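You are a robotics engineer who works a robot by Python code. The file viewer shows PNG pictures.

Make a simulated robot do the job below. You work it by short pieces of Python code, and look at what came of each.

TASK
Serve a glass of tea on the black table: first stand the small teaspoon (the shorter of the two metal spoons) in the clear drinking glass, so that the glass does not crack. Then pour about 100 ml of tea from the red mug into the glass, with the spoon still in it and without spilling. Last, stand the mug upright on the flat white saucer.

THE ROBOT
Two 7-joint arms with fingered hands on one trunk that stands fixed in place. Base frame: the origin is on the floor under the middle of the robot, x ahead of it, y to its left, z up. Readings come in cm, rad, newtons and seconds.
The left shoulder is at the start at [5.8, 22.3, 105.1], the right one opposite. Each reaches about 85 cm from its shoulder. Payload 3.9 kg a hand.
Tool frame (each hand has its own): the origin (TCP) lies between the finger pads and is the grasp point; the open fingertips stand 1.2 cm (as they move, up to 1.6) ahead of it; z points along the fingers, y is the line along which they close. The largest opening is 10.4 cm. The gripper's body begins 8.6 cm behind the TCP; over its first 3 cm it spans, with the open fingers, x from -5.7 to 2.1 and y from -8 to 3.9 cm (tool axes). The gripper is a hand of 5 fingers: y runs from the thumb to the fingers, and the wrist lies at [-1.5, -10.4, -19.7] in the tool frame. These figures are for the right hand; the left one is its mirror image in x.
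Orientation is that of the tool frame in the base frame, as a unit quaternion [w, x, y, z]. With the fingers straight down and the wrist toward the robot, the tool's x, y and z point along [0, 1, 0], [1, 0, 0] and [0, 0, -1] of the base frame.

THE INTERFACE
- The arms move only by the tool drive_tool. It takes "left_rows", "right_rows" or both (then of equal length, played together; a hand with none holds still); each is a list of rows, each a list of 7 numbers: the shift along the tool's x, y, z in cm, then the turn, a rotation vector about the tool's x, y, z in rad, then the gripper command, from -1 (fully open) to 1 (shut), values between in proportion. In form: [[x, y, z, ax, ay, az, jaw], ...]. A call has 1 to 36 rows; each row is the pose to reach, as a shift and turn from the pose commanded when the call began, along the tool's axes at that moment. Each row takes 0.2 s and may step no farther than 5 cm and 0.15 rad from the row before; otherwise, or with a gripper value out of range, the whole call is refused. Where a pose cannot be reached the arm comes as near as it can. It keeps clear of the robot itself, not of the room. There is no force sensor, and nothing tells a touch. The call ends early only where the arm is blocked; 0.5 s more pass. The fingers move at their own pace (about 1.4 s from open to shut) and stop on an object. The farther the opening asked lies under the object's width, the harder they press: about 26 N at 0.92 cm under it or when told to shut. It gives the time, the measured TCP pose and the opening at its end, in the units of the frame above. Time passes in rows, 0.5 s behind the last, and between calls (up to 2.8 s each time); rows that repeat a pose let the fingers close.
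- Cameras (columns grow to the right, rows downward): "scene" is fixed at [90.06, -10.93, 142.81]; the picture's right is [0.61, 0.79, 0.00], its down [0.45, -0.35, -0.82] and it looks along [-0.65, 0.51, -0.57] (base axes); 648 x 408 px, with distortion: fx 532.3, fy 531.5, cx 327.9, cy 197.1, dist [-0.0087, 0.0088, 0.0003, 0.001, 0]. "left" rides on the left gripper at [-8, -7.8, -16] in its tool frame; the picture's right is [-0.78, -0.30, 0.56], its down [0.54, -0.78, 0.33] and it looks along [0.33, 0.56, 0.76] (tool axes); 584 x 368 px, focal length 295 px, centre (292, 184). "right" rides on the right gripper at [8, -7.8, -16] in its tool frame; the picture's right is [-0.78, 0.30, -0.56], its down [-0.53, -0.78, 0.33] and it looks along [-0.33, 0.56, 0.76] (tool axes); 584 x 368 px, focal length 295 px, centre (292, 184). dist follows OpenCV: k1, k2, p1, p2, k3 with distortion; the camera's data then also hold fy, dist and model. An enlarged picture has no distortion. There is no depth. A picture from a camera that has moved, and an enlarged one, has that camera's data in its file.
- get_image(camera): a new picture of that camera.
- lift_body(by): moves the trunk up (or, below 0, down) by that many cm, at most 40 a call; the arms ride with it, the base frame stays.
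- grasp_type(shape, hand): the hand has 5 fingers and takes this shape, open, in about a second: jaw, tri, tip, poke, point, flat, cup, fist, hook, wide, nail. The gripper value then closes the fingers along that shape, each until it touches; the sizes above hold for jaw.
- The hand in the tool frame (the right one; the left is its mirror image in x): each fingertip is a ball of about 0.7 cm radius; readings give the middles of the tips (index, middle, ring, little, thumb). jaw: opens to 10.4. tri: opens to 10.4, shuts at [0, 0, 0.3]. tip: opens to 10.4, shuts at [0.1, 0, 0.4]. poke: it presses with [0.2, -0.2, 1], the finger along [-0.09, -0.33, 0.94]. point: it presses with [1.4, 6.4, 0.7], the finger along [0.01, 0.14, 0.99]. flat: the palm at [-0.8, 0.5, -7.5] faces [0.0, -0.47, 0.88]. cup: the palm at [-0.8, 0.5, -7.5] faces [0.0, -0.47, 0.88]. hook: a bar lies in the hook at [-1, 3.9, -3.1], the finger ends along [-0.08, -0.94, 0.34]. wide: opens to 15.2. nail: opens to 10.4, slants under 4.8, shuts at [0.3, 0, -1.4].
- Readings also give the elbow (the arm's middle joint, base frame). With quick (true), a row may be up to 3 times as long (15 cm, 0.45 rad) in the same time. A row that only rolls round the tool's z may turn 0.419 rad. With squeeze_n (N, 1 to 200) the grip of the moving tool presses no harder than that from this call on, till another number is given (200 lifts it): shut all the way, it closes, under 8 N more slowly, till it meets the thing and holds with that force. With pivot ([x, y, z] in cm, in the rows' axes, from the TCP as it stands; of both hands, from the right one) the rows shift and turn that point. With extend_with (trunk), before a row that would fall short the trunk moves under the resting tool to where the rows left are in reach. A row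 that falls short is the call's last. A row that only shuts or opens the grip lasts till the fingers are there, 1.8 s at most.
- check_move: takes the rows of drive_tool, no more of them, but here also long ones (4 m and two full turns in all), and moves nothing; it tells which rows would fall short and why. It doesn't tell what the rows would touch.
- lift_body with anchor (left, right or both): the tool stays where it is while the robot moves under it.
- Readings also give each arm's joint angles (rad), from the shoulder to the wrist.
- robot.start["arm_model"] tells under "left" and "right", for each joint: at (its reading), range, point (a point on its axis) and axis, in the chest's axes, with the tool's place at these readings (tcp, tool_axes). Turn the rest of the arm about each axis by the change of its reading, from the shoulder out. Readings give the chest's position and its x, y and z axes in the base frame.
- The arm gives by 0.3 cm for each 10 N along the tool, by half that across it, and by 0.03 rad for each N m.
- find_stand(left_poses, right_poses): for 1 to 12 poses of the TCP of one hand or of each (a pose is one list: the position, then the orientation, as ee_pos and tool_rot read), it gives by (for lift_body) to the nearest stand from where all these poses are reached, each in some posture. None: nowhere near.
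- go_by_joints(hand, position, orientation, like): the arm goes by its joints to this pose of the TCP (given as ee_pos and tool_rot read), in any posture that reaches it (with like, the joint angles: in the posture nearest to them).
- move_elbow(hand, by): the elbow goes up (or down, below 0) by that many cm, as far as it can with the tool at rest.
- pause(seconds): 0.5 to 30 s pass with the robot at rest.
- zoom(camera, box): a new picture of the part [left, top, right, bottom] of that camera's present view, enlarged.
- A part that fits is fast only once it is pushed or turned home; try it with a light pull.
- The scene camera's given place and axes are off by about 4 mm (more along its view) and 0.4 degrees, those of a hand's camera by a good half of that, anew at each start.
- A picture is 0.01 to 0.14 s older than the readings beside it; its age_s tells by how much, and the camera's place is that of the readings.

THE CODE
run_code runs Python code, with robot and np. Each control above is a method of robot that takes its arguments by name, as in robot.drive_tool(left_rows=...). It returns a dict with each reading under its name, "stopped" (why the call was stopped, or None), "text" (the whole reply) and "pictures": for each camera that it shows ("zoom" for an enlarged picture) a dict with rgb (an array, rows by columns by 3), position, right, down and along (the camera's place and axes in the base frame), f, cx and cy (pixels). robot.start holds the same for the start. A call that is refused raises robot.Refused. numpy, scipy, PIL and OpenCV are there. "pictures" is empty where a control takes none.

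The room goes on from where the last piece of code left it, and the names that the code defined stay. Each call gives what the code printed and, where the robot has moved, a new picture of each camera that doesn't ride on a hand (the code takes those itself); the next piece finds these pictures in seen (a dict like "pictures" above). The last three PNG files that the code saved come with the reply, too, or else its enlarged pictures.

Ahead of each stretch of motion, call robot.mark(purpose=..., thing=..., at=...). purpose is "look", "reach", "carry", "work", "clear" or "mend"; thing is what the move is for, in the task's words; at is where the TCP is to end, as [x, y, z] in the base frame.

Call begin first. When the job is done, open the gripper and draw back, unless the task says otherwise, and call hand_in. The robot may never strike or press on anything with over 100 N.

Request:
begin()

```text
The code runs in /workdir/runs/start0.
time_s: 0.0
left_ee_pos: [34.37, 49.76, 111.46]
left_tool_rot: [0.0, 0.707, 0.707, 0.0]
left_opening: 10.36
left_shape: jaw
left_fingertips: [[-0.62, 5.78, 0.33], [1.06, 5.92, 0.36], [2.74, 5.94, -0.01], [4.27, 5.64, -1.97], [0.02, -5.83, 0.19]]
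left_joint angles: [0.086, 1.567, 1.056, 1.775, 1.635, -1.892, 0.209]
left_elbow: [6.79, 55.04, 106.45]
right_ee_pos: [43.28, 5.41, 114.66]
right_tool_rot: [0.0, 0.708, 0.706, -0.001]
right_opening: 10.37
right_shape: jaw
right_fingertips: [[0.53, 5.78, 0.29], [-1.05, 5.94, 0.44], [-2.84, 5.94, -0.01], [-4.34, 5.71, -1.84], [0.04, -5.9, 0.24]]
right_joint angles: [2.365, 0.145, -1.319, 1.56, -1.592, 1.817, -1.73]
right_elbow: [31.95, -25.18, 124.64]
trunk travel left (down, up): [-17.5, 21.6]
chest position: [1.88, 0.2, 105.54]
chest axes: [[0.9859, -0.0004, -0.1673], [0.0, 1.0, -0.0024], [0.1673, 0.0024, 0.9859]]
at 0 s; pictures: scene
```

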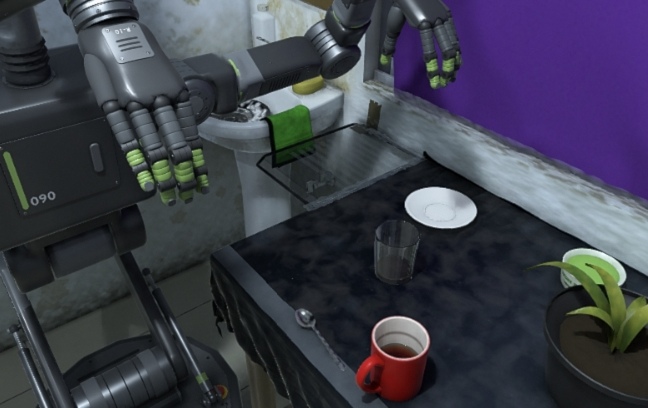

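```python
import numpy as np, json
from PIL import Image
print(robot.start.keys())
print(json.dumps(robot.start['arm_model'],default=lambda o:o.tolist()))
def save(p,name,s=1):
    im=Image.fromarray(np.asarray(p['rgb']).astype(np.uint8))
    if s!=1: im=im.resize((int(im.width*s),int(im.height*s)),Image.LANCZOS)
    im.save(name)
P={}
for c in ['scene','left','right']:
    r=robot.get_image(camera=c)
    P[c]=r['pictures'][c]
    print({k:v for k,v in P[c].items() if k!='rgb'})
    save(P[c],c+'.png',2)
```

```text
dict_keys(['stopped', 'text', 'time_s', 'left_ee_pos', 'left_tool_rot', 'left_opening', 'left_shape', 'left_fingertips', 'left_joint angles', 'left_elbow', 'right_ee_pos', 'right_tool_rot', 'right_opening', 'right_shape', 'right_fingertips', 'right_joint angles', 'right_elbow', 'trunk travel left (down, up)', 'chest position', 'chest axes', 'pictures', 'arm_model'])
{"left": {"at": [0.085, 1.56748, 1.0554, 1.7743, 1.63572, -1.89194, 0.20979], "range": [[-1.15192, 2.96706], [-0.40143, 2.56563], [-2.56563, 2.56563], [0.03491, 2.51327], [-2.86234, 2.86234], [-2.00713, 2.00713], [-3.00197, 3.00197]], "point": [[3.9, 15.1, 0.09], [3.9, 22.05, 0.1], [3.9, 31.88, 0.09], [4.73, 54.81, 1.89], [8.84, 54.82, 10.88], [17.23, 50.69, 29.19], [21.23, 50.7, 25.41]], "axis": [[0.0004, -1.0, -0.0024], [0.9963, 0.0002, 0.0857], [0.0001, -1.0, 0.0009], [0.9092, -0.0003, -0.4165], [-0.4079, 0.2013, -0.8906], [-0.1429, -0.9774, -0.1555], [-0.727, -0.0029, 0.6867]], "slides": [false, false, false, false, false, false, false], "tcp": [30.83, 49.26, 11.48], "tool_axes": [[-0.0001, 1.0, 0.0041], [0.9859, -0.0006, 0.1673], [0.1673, 0.0041, -0.9859]]}, "right": {"at": [2.36562, 0.14434, -1.31999, 1.55963, -1.59087, 1.81741, -1.73032], "range": [[-1.15192, 2.96706], [-0.40143, 2.56563],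 [-2.56563, 2.56563], [0.03491, 2.51327], [-2.86234, 2.86234], [-2.00713, 2.00713], [-3.00197, 3.00197]], "point": [[3.91, -15.61, 0.01], [3.92, -22.56, 0.0], [10.72, -23.99, 6.94], [26.44, -25.4, 23.7], [27.13, -16.46, 27.84], [25.64, 3.21, 33.67], [29.64, 3.23, 29.89]], "axis": [[0.0004, -1.0, -0.0024], [0.7143, 0.002, -0.6998], [0.6926, -0.1452, 0.7066], [-0.7168, -0.2474, 0.6519], [-0.0724, 0.9563, 0.2833], [-0.6789, 0.1608, -0.7164], [0.7262, 0.0034, -0.6874]], "slides": [false, false, false, false, false, false, false], "tcp": [39.22, 4.79, 15.96], "tool_axes": [[-0.0011, 1.0, 0.0037], [0.9861, 0.0004, 0.1663], [0.1663, 0.0039, -0.9861]]}}
{'position': array([ 90.06, -10.93, 142.81]), 'right': array([0.6137, 0.7896, 0.    ]), 'down': array([ 0.4473, -0.3477, -0.824 ]), 'along': array([-0.6506,  0.5057, -0.5666]), 'f': 532.3, 'cx': 327.9, 'cy': 197.1, 'fy': 531.5, 'dist': array([-0.0087,  0.0088,  0.0003,  0.001 ,  0.    ]), 'model': 'radial', 'age_s': 0.03}
{'position': array([ 26.71,  41.75, 127.39]), 'right': array([-0.2971, -0.7772, -0.5547]), 'down': array([-0.777 ,  0.5344, -0.3327]), 'along': array([ 0.5549,  0.3321, -0.7627]), 'f': 295.3, 'cx': 292.0, 'cy': 184.0, 'age_s': 0.046}
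{'position': array([ 35.64,  13.43, 130.76]), 'right': array([ 0.2983, -0.7744,  0.5579]), 'down': array([-0.7773, -0.5364, -0.3288]), 'along': array([ 0.5538, -0.3356, -0.762 ]), 'f': 295.3, 'cx': 292.0, 'cy': 184.0, 'age_s': 0.054}
at 0 s; pictures: scene.png, left.png, right.png
```

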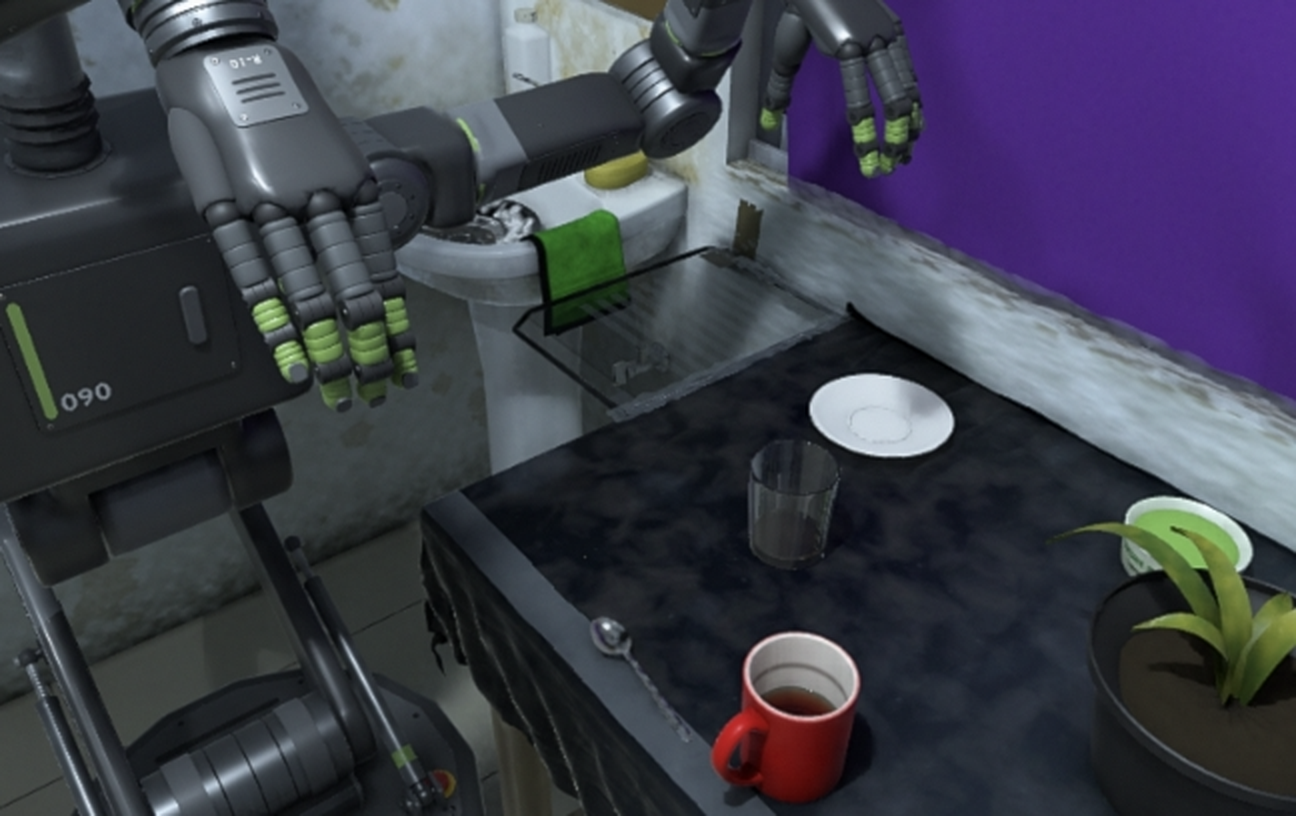

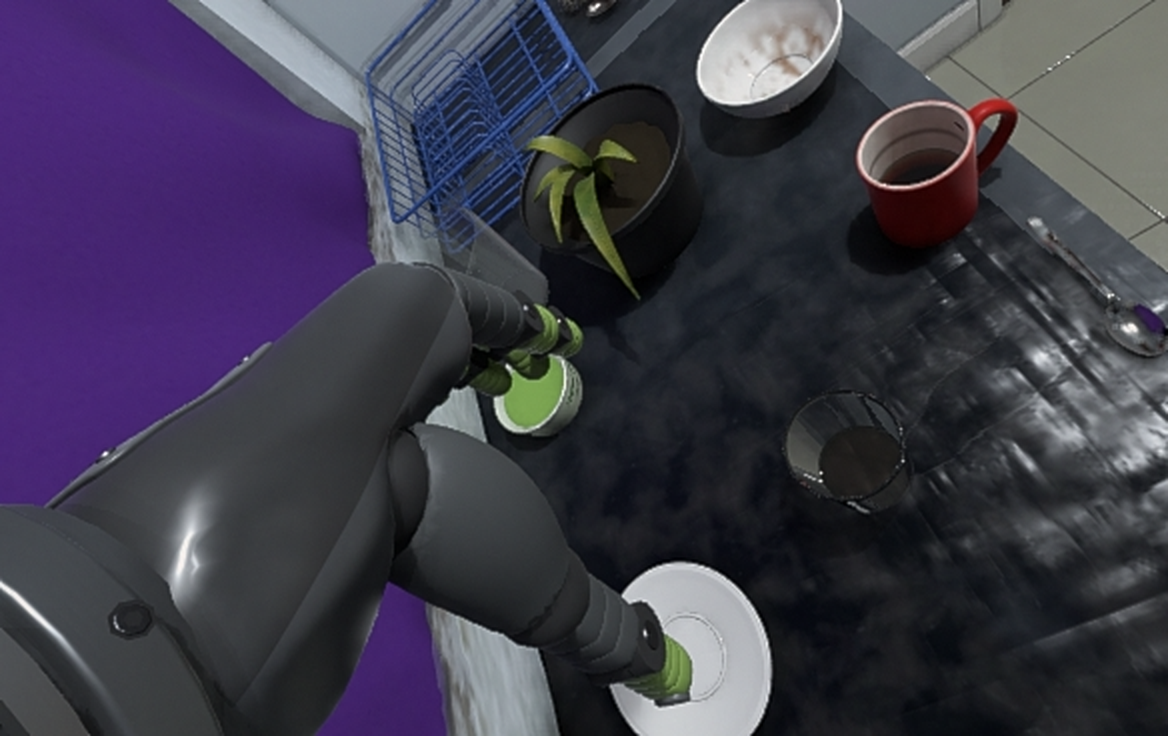

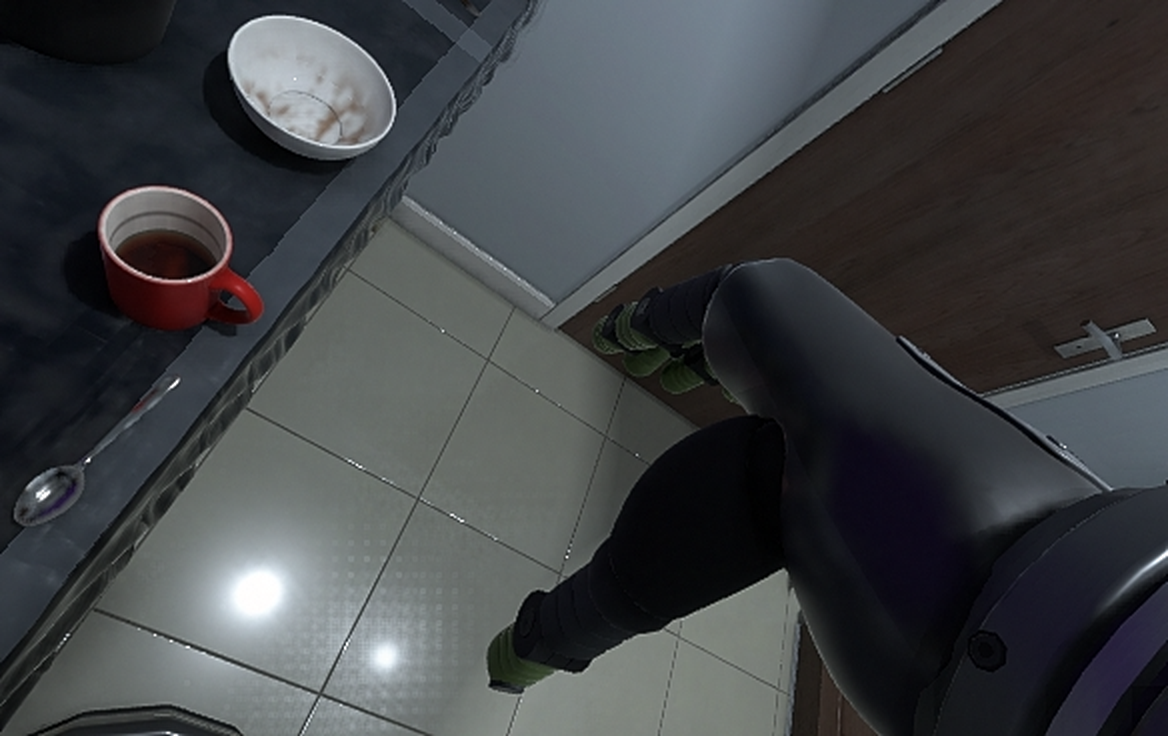

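```python
Z={}
def zoom(cam,box,name,s=2):
    r=robot.zoom(camera=cam,box=box)
    p=r['pictures']['zoom']
    Z[name]=p
    save(p,name+'.png',s)
    print(name,p['rgb'].shape,{k:v for k,v in p.items() if k!='rgb'})
    return p
zoom('left',[250,0,350,63],'l_top')
zoom('right',[180,0,280,63],'r_top')
zoom('scene',[270,280,460,400],'s_mug')
```

```text
l_top (368, 584, 3) {'position': array([ 26.71,  41.75, 127.39]), 'right': array([-0.2971, -0.7772, -0.5547]), 'down': array([-0.777 ,  0.5344, -0.3327]), 'along': array([ 0.5549,  0.3321, -0.7627]), 'f': 1724.5, 'cx': 245.3, 'cy': 1074.6, 'age_s': 0.046}
r_top (368, 584, 3) {'position': array([ 35.64,  13.43, 130.76]), 'right': array([ 0.2983, -0.7744,  0.5579]), 'down': array([-0.7773, -0.5364, -0.3288]), 'along': array([ 0.5538, -0.3356, -0.762 ]), 'f': 1724.5, 'cx': 654.1, 'cy': 1074.6, 'age_s': 0.054}
s_mug (411, 648, 3) {'position': array([ 90.06, -10.93, 142.81]), 'right': array([0.6137, 0.7896, 0.    ]), 'down': array([ 0.4473, -0.3477, -0.824 ]), 'along': array([-0.6506,  0.5057, -0.5666]), 'f': 1814.6, 'cx': 197.7, 'cy': -283.0, 'age_s': 0.03}
at 0 s; pictures: l_top.png, r_top.png, s_mug.png
```

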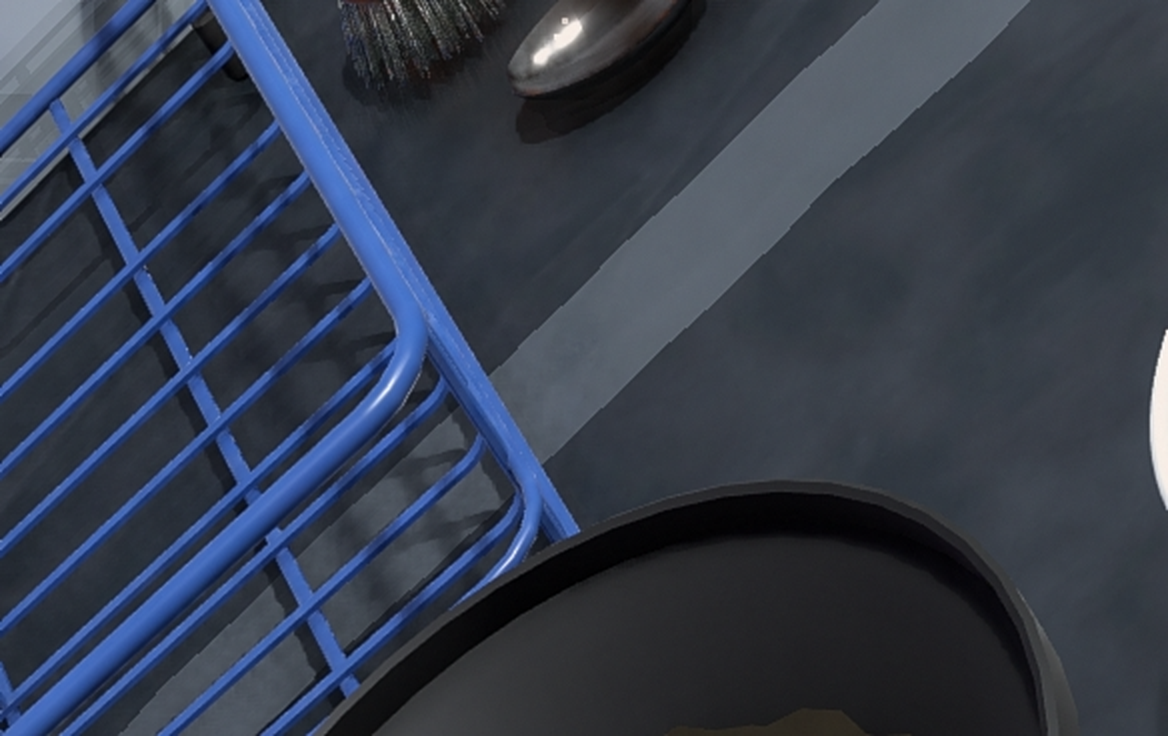

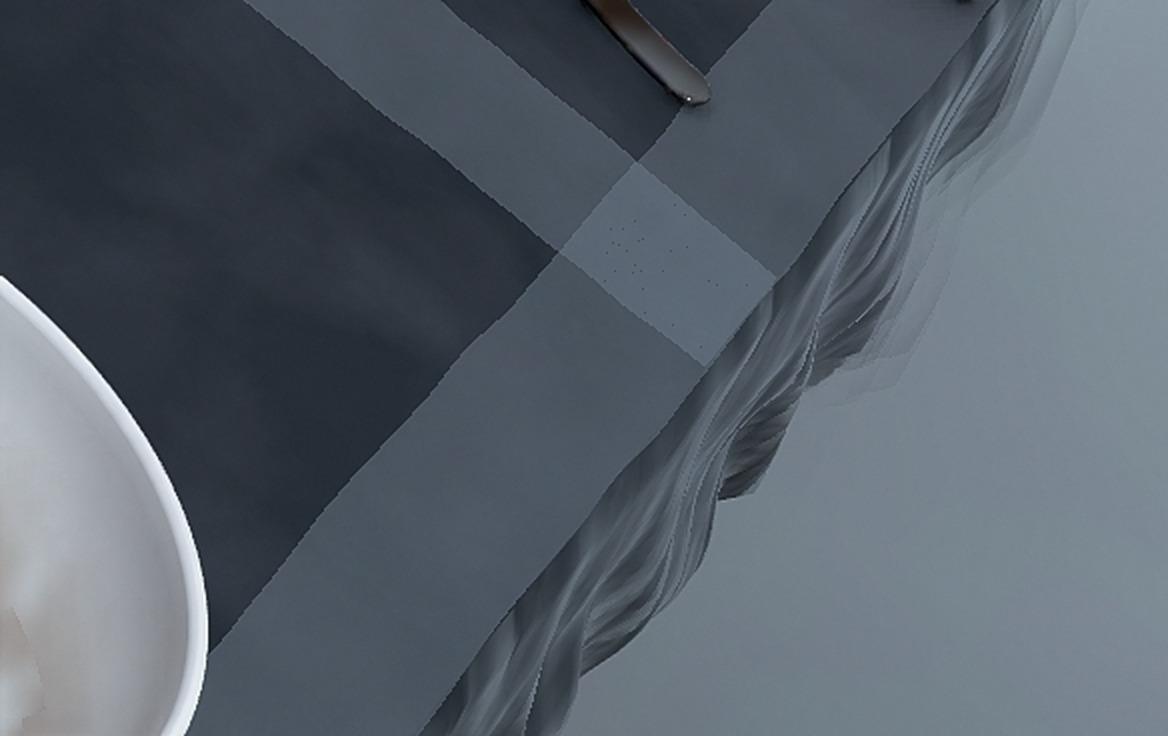

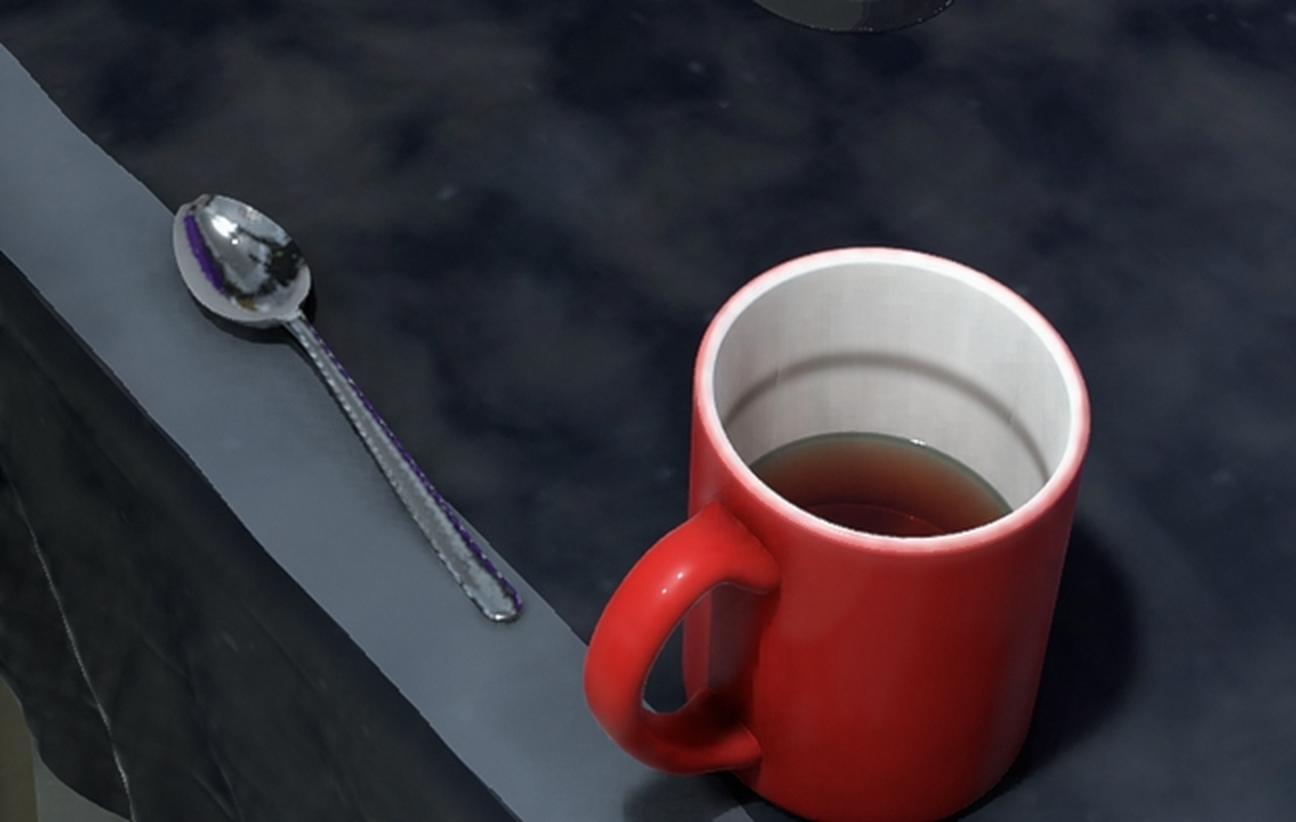

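```python
zoom('right',[0,170,158,270],'r_spoon')
zoom('left',[470,95,584,185],'l_spoon')
zoom('scene',[275,295,375,385],'s_spoon')
```

```text
r_spoon (368, 584, 3) {'position': array([ 35.64,  13.43, 130.76]), 'right': array([ 0.2983, -0.7744,  0.5579]), 'down': array([-0.7773, -0.5364, -0.3288]), 'along': array([ 0.5538, -0.3356, -0.762 ]), 'f': 1086.7, 'cx': 1074.6, 'cy': 51.5, 'age_s': 0.054}
l_spoon (368, 584, 3) {'position': array([ 26.71,  41.75, 127.39]), 'right': array([-0.2971, -0.7772, -0.5547]), 'down': array([-0.777 ,  0.5344, -0.3327]), 'along': array([ 0.5549,  0.3321, -0.7627]), 'f': 1207.4, 'cx': -610.0, 'cy': 363.9, 'age_s': 0.046}
s_spoon (411, 648, 3) {'position': array([ 90.06, -10.93, 142.81]), 'right': array([0.6137, 0.7896, 0.    ]), 'down': array([ 0.4473, -0.3477, -0.824 ]), 'along': array([-0.6506,  0.5057, -0.5666]), 'f': 2421.0, 'cx': 337.4, 'cy': -446.1, 'age_s': 0.03}
at 0 s; pictures: r_spoon.png, l_spoon.png, s_spoon.png
```

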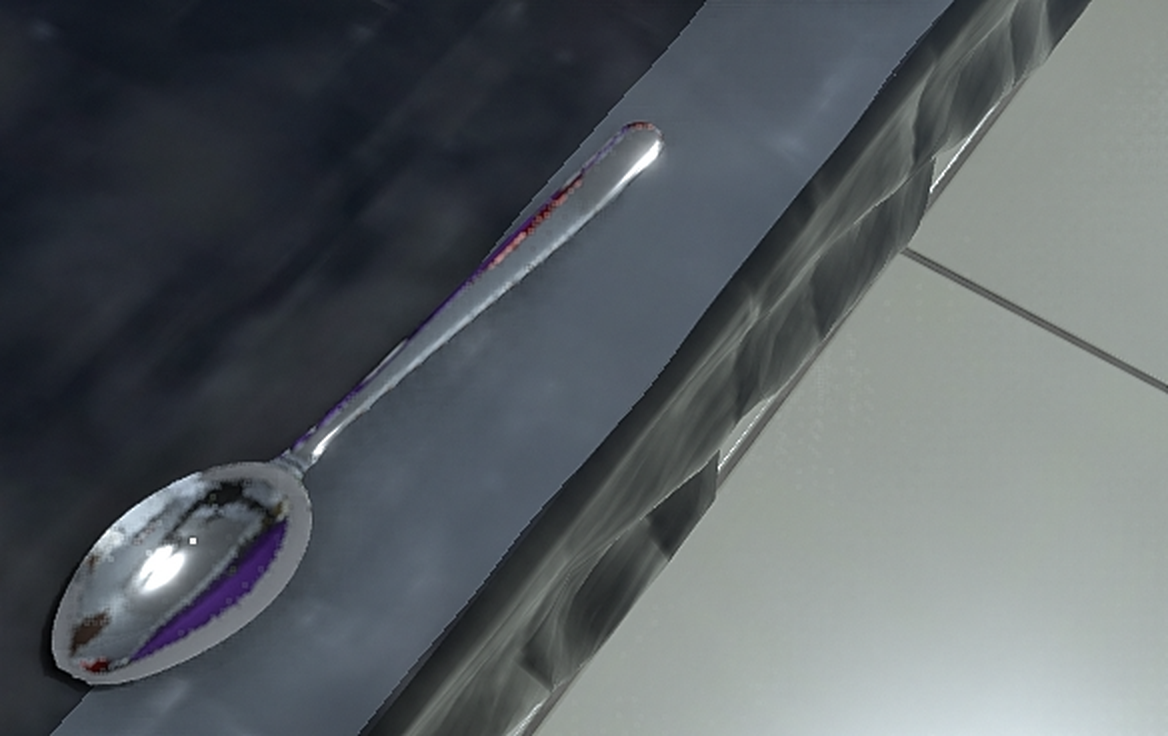

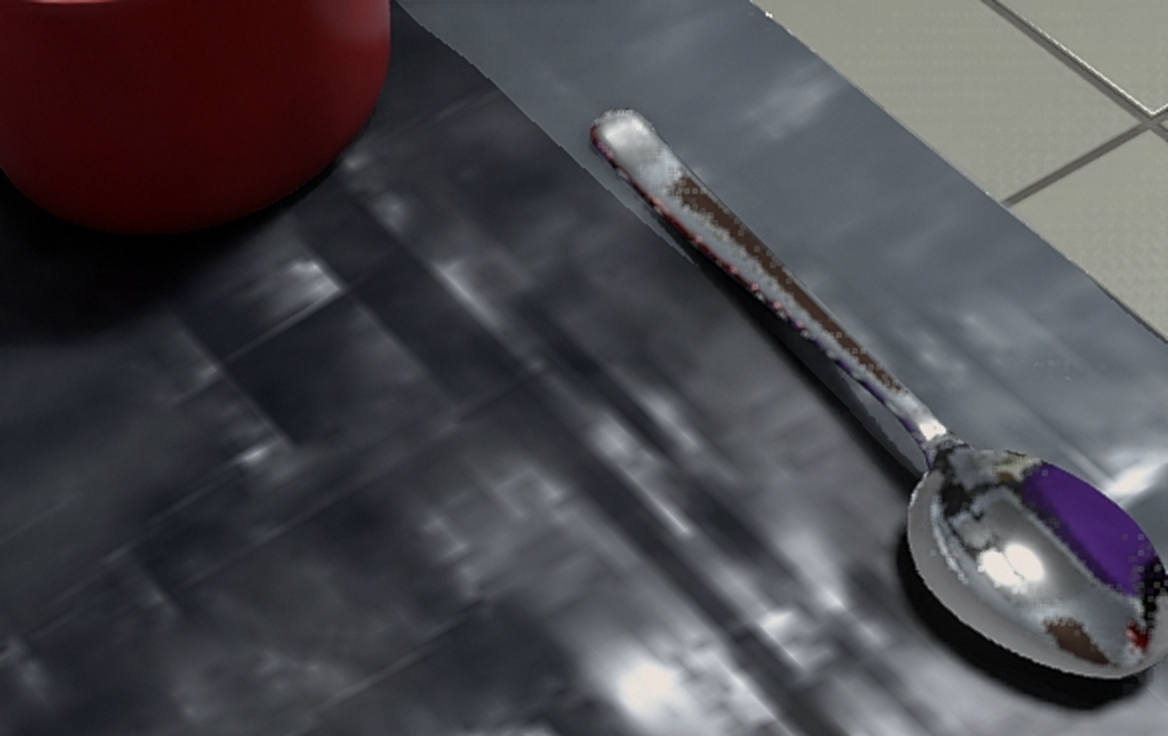

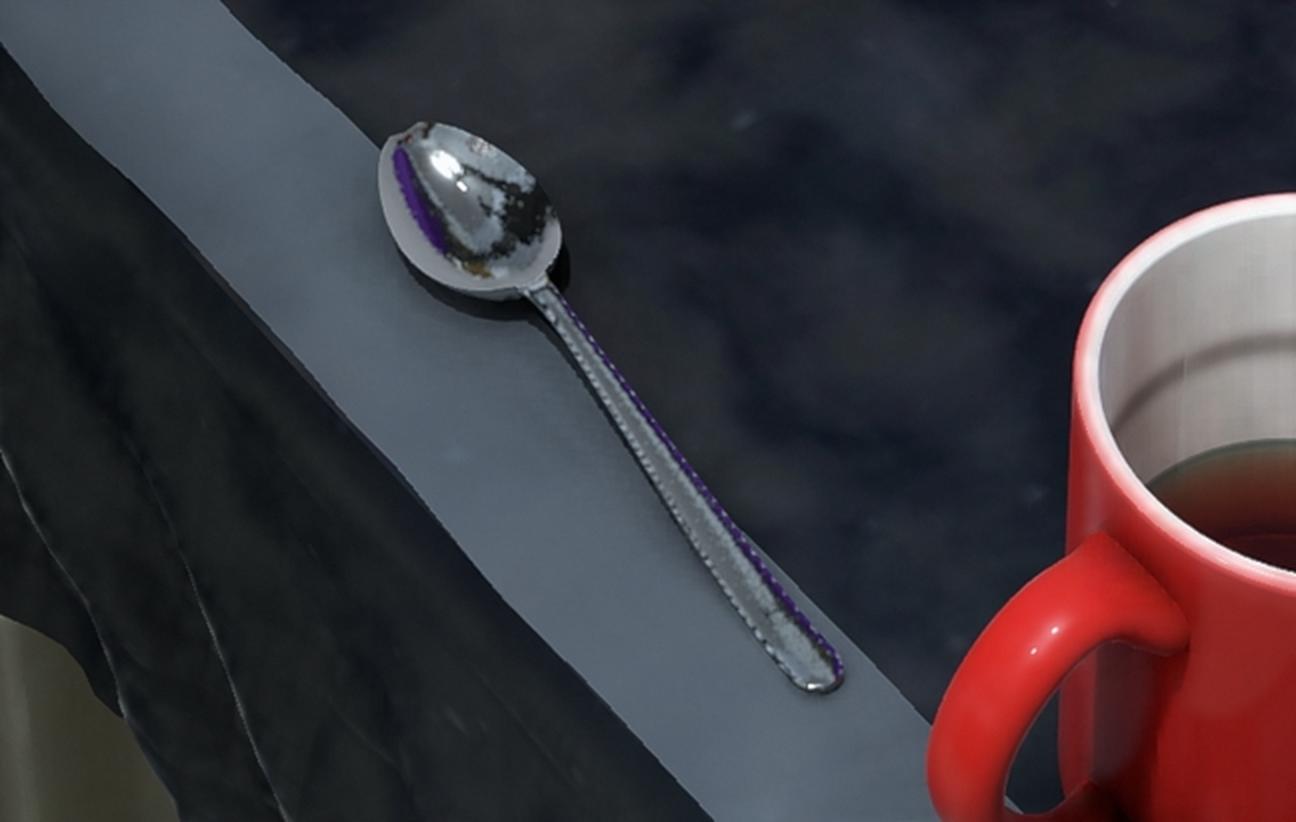

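```python
def ray(p,u,v,s=2):
    # u,v in saved picture scaled by s
    u=u/s; v=v/s
    fy=p.get('fy',p['f'])
    x=(u-p['cx'])/p['f']; y=(v-p['cy'])/fy
    d=p['along']+x*p['right']+y*p['down']
    return np.array(p['position'],float), d/np.linalg.norm(d)
def tri(rays):
    A=np.zeros((3,3));b=np.zeros(3)
    for o,d in rays:
        M=np.eye(3)-np.outer(d,d);A+=M;b+=M@o
    X=np.linalg.solve(A,b)
    res=[np.linalg.norm((np.eye(3)-np.outer(d,d))@(X-o)) for o,d in rays]
    return X.round(2),np.round(res,2)
def onz(r,z):
    o,d=r; return o+d*(z-o[2])/d[2]
def proj(p,X,s=2):
    X=np.atleast_2d(X)-p['position']
    z=X@p['along']
    return np.stack([(X@p['right'])/z*p['f']+p['cx'],(X@p['down'])/z*p.get('fy',p['f'])+p['cy']],1)*s
print('end',tri([ray(Z['r_spoon'],652,125),ray(Z['l_spoon'],607,114),ray(Z['s_spoon'],826,688)]))
print('neck',tri([ray(Z['r_spoon'],291,466),ray(Z['l_spoon'],941,447),ray(Z['s_spoon'],537,286)]))
print('tip',tri([ray(Z['r_spoon'],70,677),ray(Z['l_spoon'],1153,664),ray(Z['s_spoon'],405,130)]))
zoom('right',[20,80,160,175],'r_mug')
zoom('left',[405,40,535,130],'l_mug')
zoom('scene',[335,305,455,408],'s_mug2')
```

```text
end (array([51.55, 22.79, 75.77]), array([0.4 , 0.51, 0.51]))
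neck (array([42.4 , 23.56, 76.77]), array([0.38, 0.52, 0.48]))
tip (array([37.79, 23.91, 76.67]), array([0.36, 0.42, 0.44]))
r_mug (368, 584, 3) {'position': array([ 35.64,  13.43, 130.76]), 'right': array([ 0.2983, -0.7744,  0.5579]), 'down': array([-0.7773, -0.5364, -0.3288]), 'along': array([ 0.5538, -0.3356, -0.762 ]), 'f': 1143.9, 'cx': 1074.5, 'cy': 402.9, 'age_s': 0.054}
l_mug (368, 584, 3) {'position': array([ 26.71,  41.75, 127.39]), 'right': array([-0.2971, -0.7772, -0.5547]), 'down': array([-0.777 ,  0.5344, -0.3327]), 'along': array([ 0.5549,  0.3321, -0.7627]), 'f': 1207.4, 'cx': -435.8, 'cy': 588.8, 'age_s': 0.046}
s_mug2 (411, 648, 3) {'position': array([ 90.06, -10.93, 142.81]), 'right': array([0.6137, 0.7896, 0.    ]), 'down': array([ 0.4473, -0.3477, -0.824 ]), 'along': array([-0.6506,  0.5057, -0.5666]), 'f': 2115.5, 'cx': 57.5, 'cy': -429.6, 'age_s': 0.03}
at 0 s; pictures: r_mug.png, l_mug.png, s_mug2.png
```

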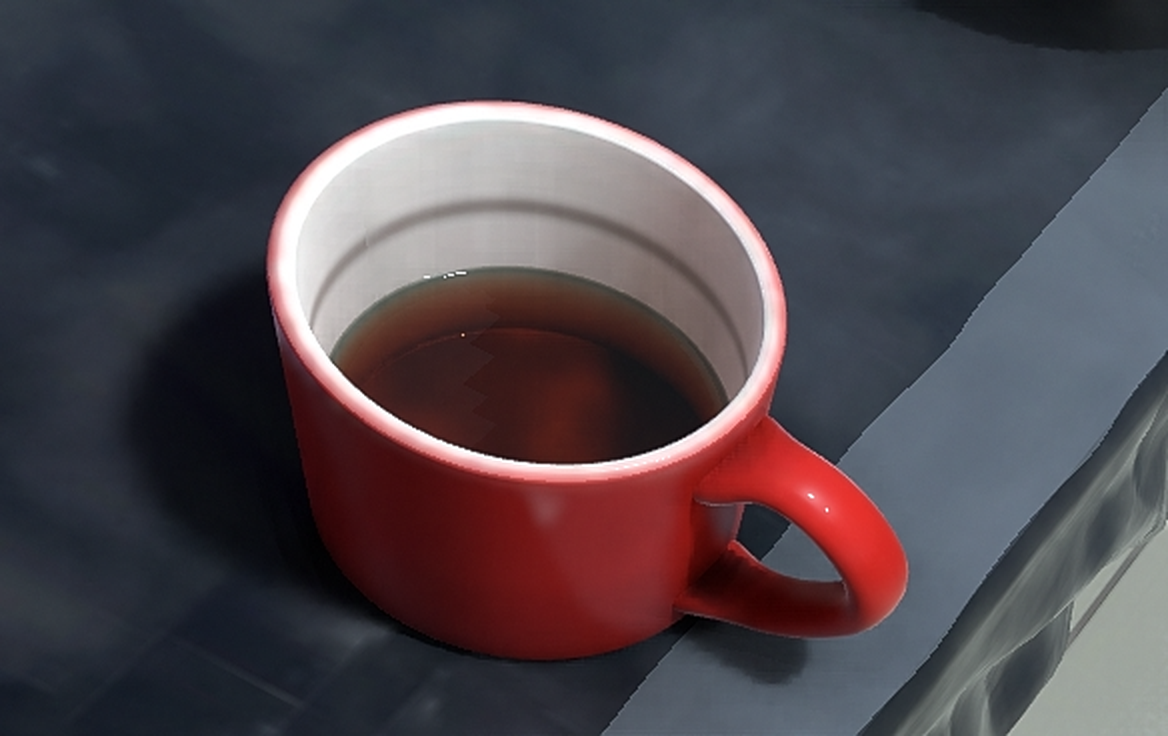

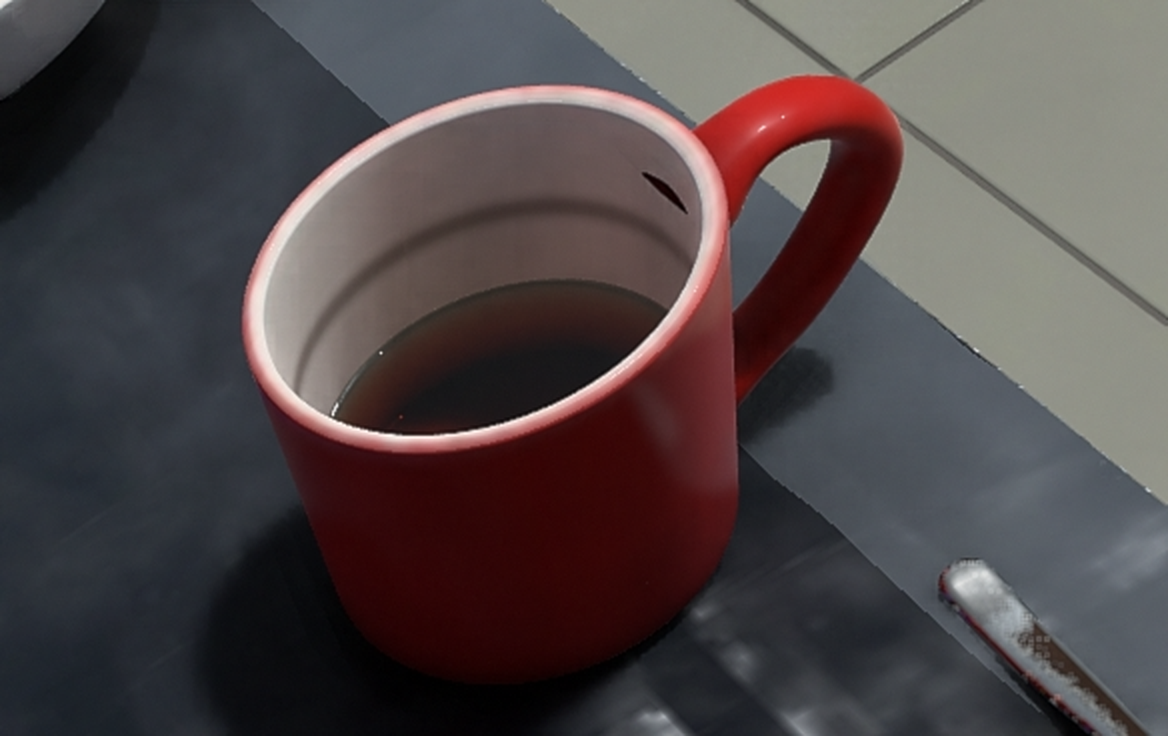

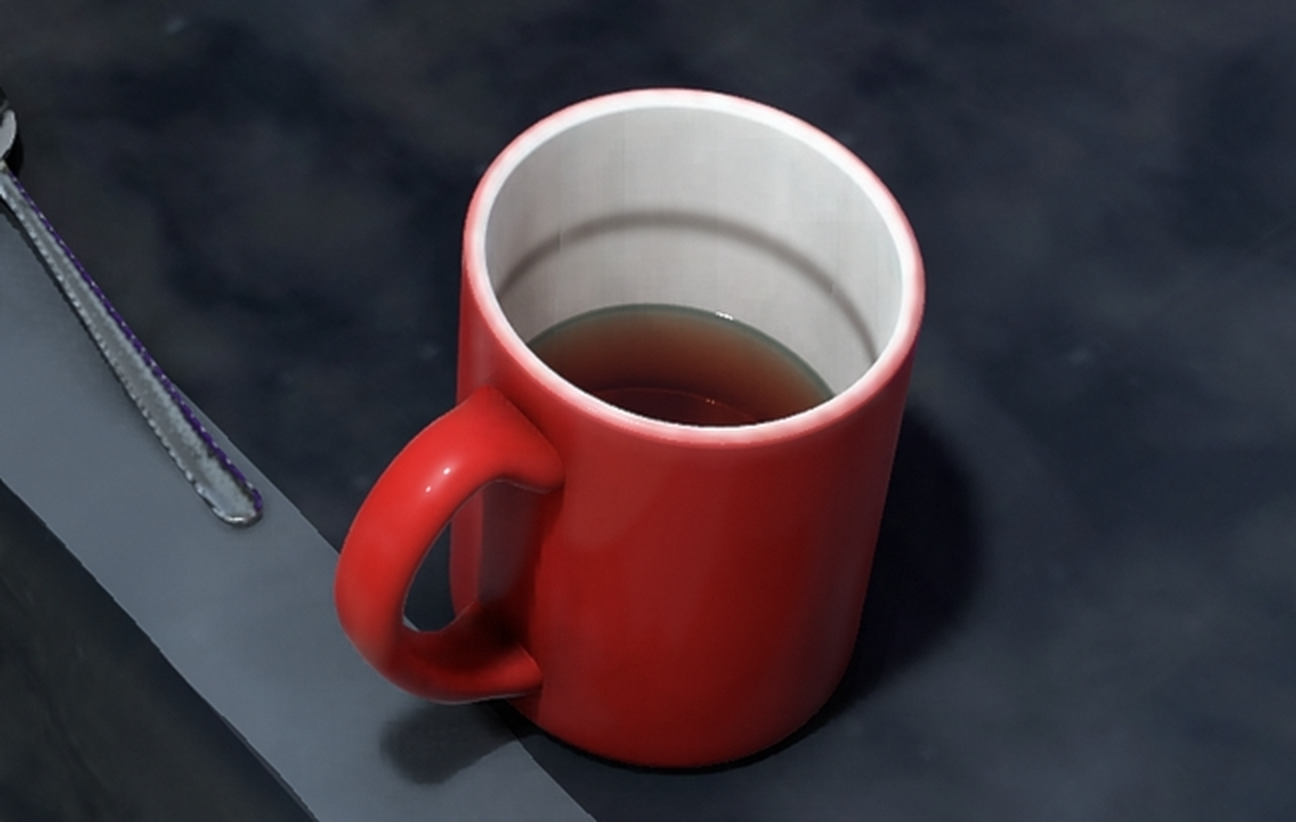

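```python
from scipy.optimize import least_squares
def fitcircle(obs,x0,fixz=None):
    # obs: list of (pic,pts)
    def res(x):
        out=[]
        z=x[2] if fixz is None else fixz
        for p,pts in obs:
            for u,v in pts:
                X=onz(ray(p,u,v),z)
                out.append(np.hypot(X[0]-x[0],X[1]-x[1])-x[3])
        return out
    s=least_squares(res,x0)
    return s.x.round(2),np.round(np.std(s.fun),3)
mug_in={'r_mug':[(297,255),(335,175),(400,135),(490,120),(600,137),(700,195),(763,310),(740,395),(670,447),(570,465),(450,445),(340,370)],
'l_mug':[(264,315),(300,225),(400,143),(540,102),(650,125),(702,210),(672,305),(580,390),(430,436),(320,405)],
's_mug2':[(485,240),(530,153),(660,106),(790,135),(875,205),(903,290),(865,375),(730,427),(600,398),(515,325)]}
print(fitcircle([(Z[k],v) for k,v in mug_in.items()],[58,28,85,4]))
for k,v in mug_in.items():
    for z in (85,86): print(k,z,fitcircle([(Z[k],v)],[58,28,85,4],z))
zoom('scene',[355,210,440,295],'s_glass')
zoom('left',[375,185,475,265],'l_glass')
zoom('scene',[395,175,490,240],'s_saucer')
```

```text
(array([57.34, 27.68, 84.94,  3.57]), np.float64(0.301))
r_mug 85 (array([ 57.65,  27.39, 191.72,   3.56]), np.float64(0.021))
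r_mug 86 (array([57.17, 27.08, 86.23,  3.48]), np.float64(0.021))
l_mug 85 (array([57.27, 28.19, 83.79,  3.54]), np.float64(0.035))
l_mug 86 (array([56.55, 28.51, 82.08,  3.46]), np.float64(0.035))
s_mug2 85 (array([57.02, 27.52, 85.  ,  3.57]), np.float64(0.038))
s_mug2 86 (array([57.6 , 26.85, 85.39,  3.51]), np.float64(0.037))
s_glass (411, 648, 3) {'position': array([ 90.06, -10.93, 142.81]), 'right': array([0.6137, 0.7896, 0.    ]), 'down': array([ 0.4473, -0.3477, -0.824 ]), 'along': array([-0.6506,  0.5057, -0.5666]), 'f': 2565.9, 'cx': -11.6, 'cy': -62.2, 'age_s': 0.03}
l_glass (368, 584, 3) {'position': array([ 26.71,  41.75, 127.39]), 'right': array([-0.2971, -0.7772, -0.5547]), 'down': array([-0.777 ,  0.5344, -0.3327]), 'along': array([ 0.5549,  0.3321, -0.7627]), 'f': 1358.4, 'cx': -319.8, 'cy': -4.6, 'age_s': 0.046}
s_saucer (411, 648, 3) {'position': array([ 90.06, -10.93, 142.81]), 'right': array([0.6137, 0.7896, 0.    ]), 'down': array([ 0.4473, -0.3477, -0.824 ]), 'along': array([-0.6506,  0.5057, -0.5666]), 'f': 3356.4, 'cx': -398.5, 'cy': 139.6, 'age_s': 0.03}
at 0 s; pictures: s_glass.png, l_glass.png, s_saucer.png
```

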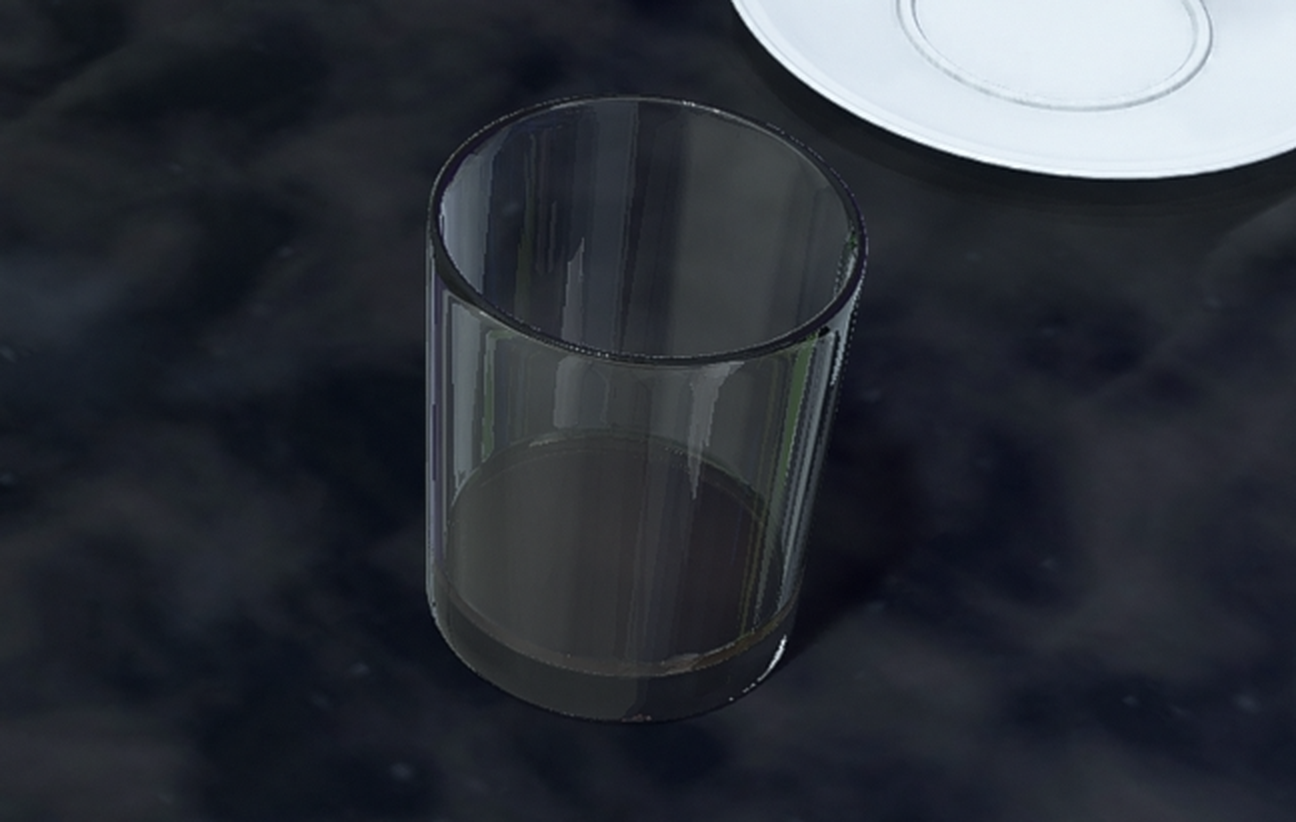

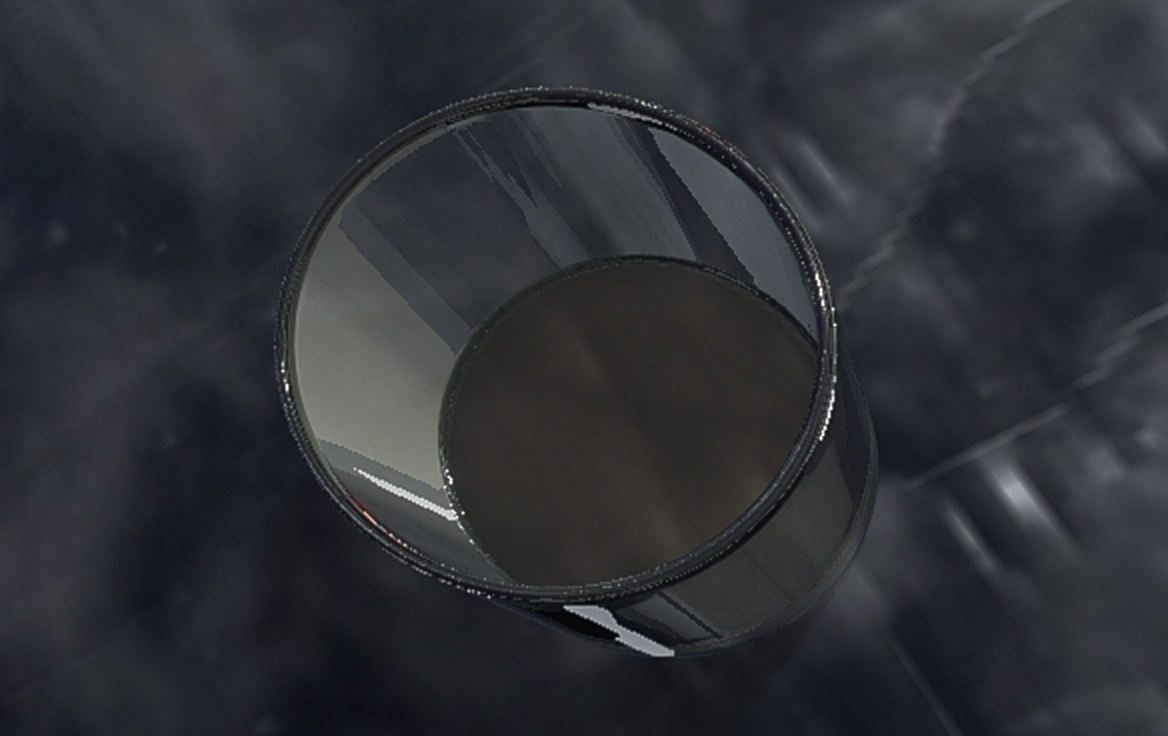

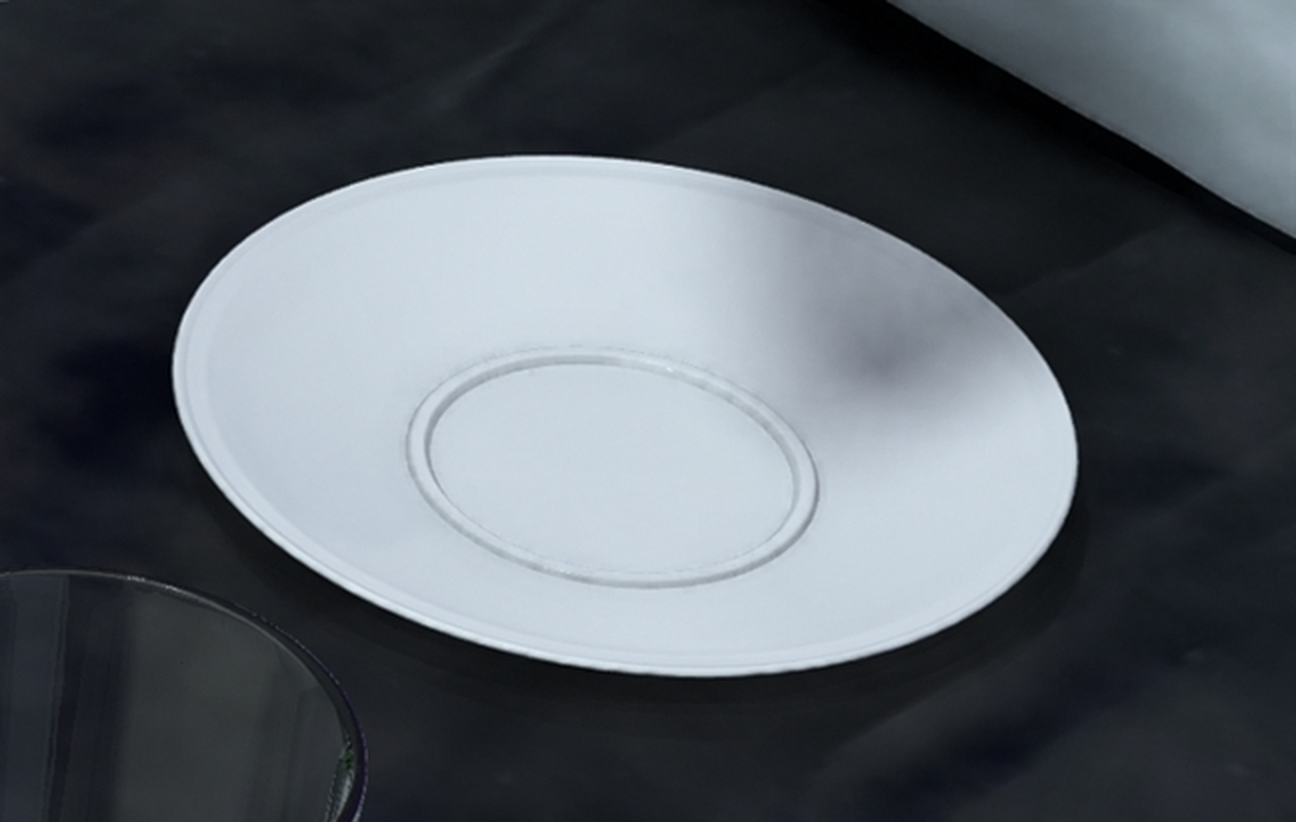

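```python
glass_out={'s_glass':[(429,220),(470,138),(610,95),(750,118),(845,185),(867,250),(820,337),(680,366),(550,345),(465,295)],
'l_glass':[(275,355),(310,220),(420,120),(560,87),(700,120),(800,220),(837,350),(800,480),(700,575),(560,606),(420,570),(310,470)]}
print('glass',fitcircle([(Z[k],v) for k,v in glass_out.items()],[38,42,85,4]))
for k,v in glass_out.items():
    for z in (84,85): print(k,z,fitcircle([(Z[k],v)],[38,42,85,4],z))
for z in (75.3,75.8):
    print('glass bottom',fitcircle([(Z['s_glass'],[(436,622),(480,675),(560,712),(640,722),(720,708),(780,665)])],[38,42,85,4],z))
sau_out=[(173,370),(215,265),(350,183),(560,155),(800,195),(980,290),(1077,450),(1020,580),(880,652),(700,676),(450,635),(260,530)]
for z in (77,78): print('saucer',z,fitcircle([(Z['s_saucer'],sau_out)],[30,60,85,7],z))
print('far spoon', onz(ray(Z['l_top'],512,80),76.5), onz(ray(Z['r_top'],703,100),75.7))
zoom('left',[285,270,440,368],'l_saucer')
zoom('scene',[95,130,225,215],'s_rhand')
zoom('scene',[370,10,490,95],'s_lhand')
```

```text
glass (array([39.86, 44.05, 84.58,  3.98]), np.float64(0.253))
s_glass 84 (array([39.11, 44.31, 85.02,  4.03]), np.float64(0.057))
s_glass 85 (array([39.98, 43.37, 85.  ,  3.96]), np.float64(0.056))
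l_glass 84 (array([40.24, 44.34, 84.64,  4.02]), np.float64(0.027))
l_glass 85 (array([39.93, 44.28, 84.6 ,  3.93]), np.float64(0.026))
glass bottom (array([39.34, 44.07, 85.  ,  3.6 ]), np.float64(0.014))
glass bottom (array([39.71, 43.66, 84.21,  3.57]), np.float64(0.013))
saucer 77 (array([32.02, 64.46, 85.  ,  7.52]), np.float64(0.017))
saucer 78 (array([32.9 , 63.32, 84.17,  7.41]), np.float64(0.016))
far spoon [118.26148733  42.34902113  76.5       ] [115.45213957  23.28826191  75.7       ]
l_saucer (368, 584, 3) {'position': array([ 26.71,  41.75, 127.39]), 'right': array([-0.2971, -0.7772, -0.5547]), 'down': array([-0.777 ,  0.5344, -0.3327]), 'along': array([ 0.5549,  0.3321, -0.7627]), 'f': 1108.9, 'cx': 27.3, 'cy': -322.9, 'age_s': 0.046}
s_rhand (411, 648, 3) {'position': array([ 90.06, -10.93, 142.81]), 'right': array([0.6137, 0.7896, 0.    ]), 'down': array([ 0.4473, -0.3477, -0.824 ]), 'along': array([-0.6506,  0.5057, -0.5666]), 'f': 2560.9, 'cx': 1133.5, 'cy': 324.1, 'age_s': 0.03}
s_lhand (411, 648, 3) {'position': array([ 90.06, -10.93, 142.81]), 'right': array([0.6137, 0.7896, 0.    ]), 'down': array([ 0.4473, -0.3477, -0.824 ]), 'along': array([-0.6506,  0.5057, -0.5666]), 'f': 2560.9, 'cx': -167.3, 'cy': 902.8, 'age_s': 0.03}
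at 0 s; pictures: l_saucer.png, s_rhand.png, s_lhand.png
```

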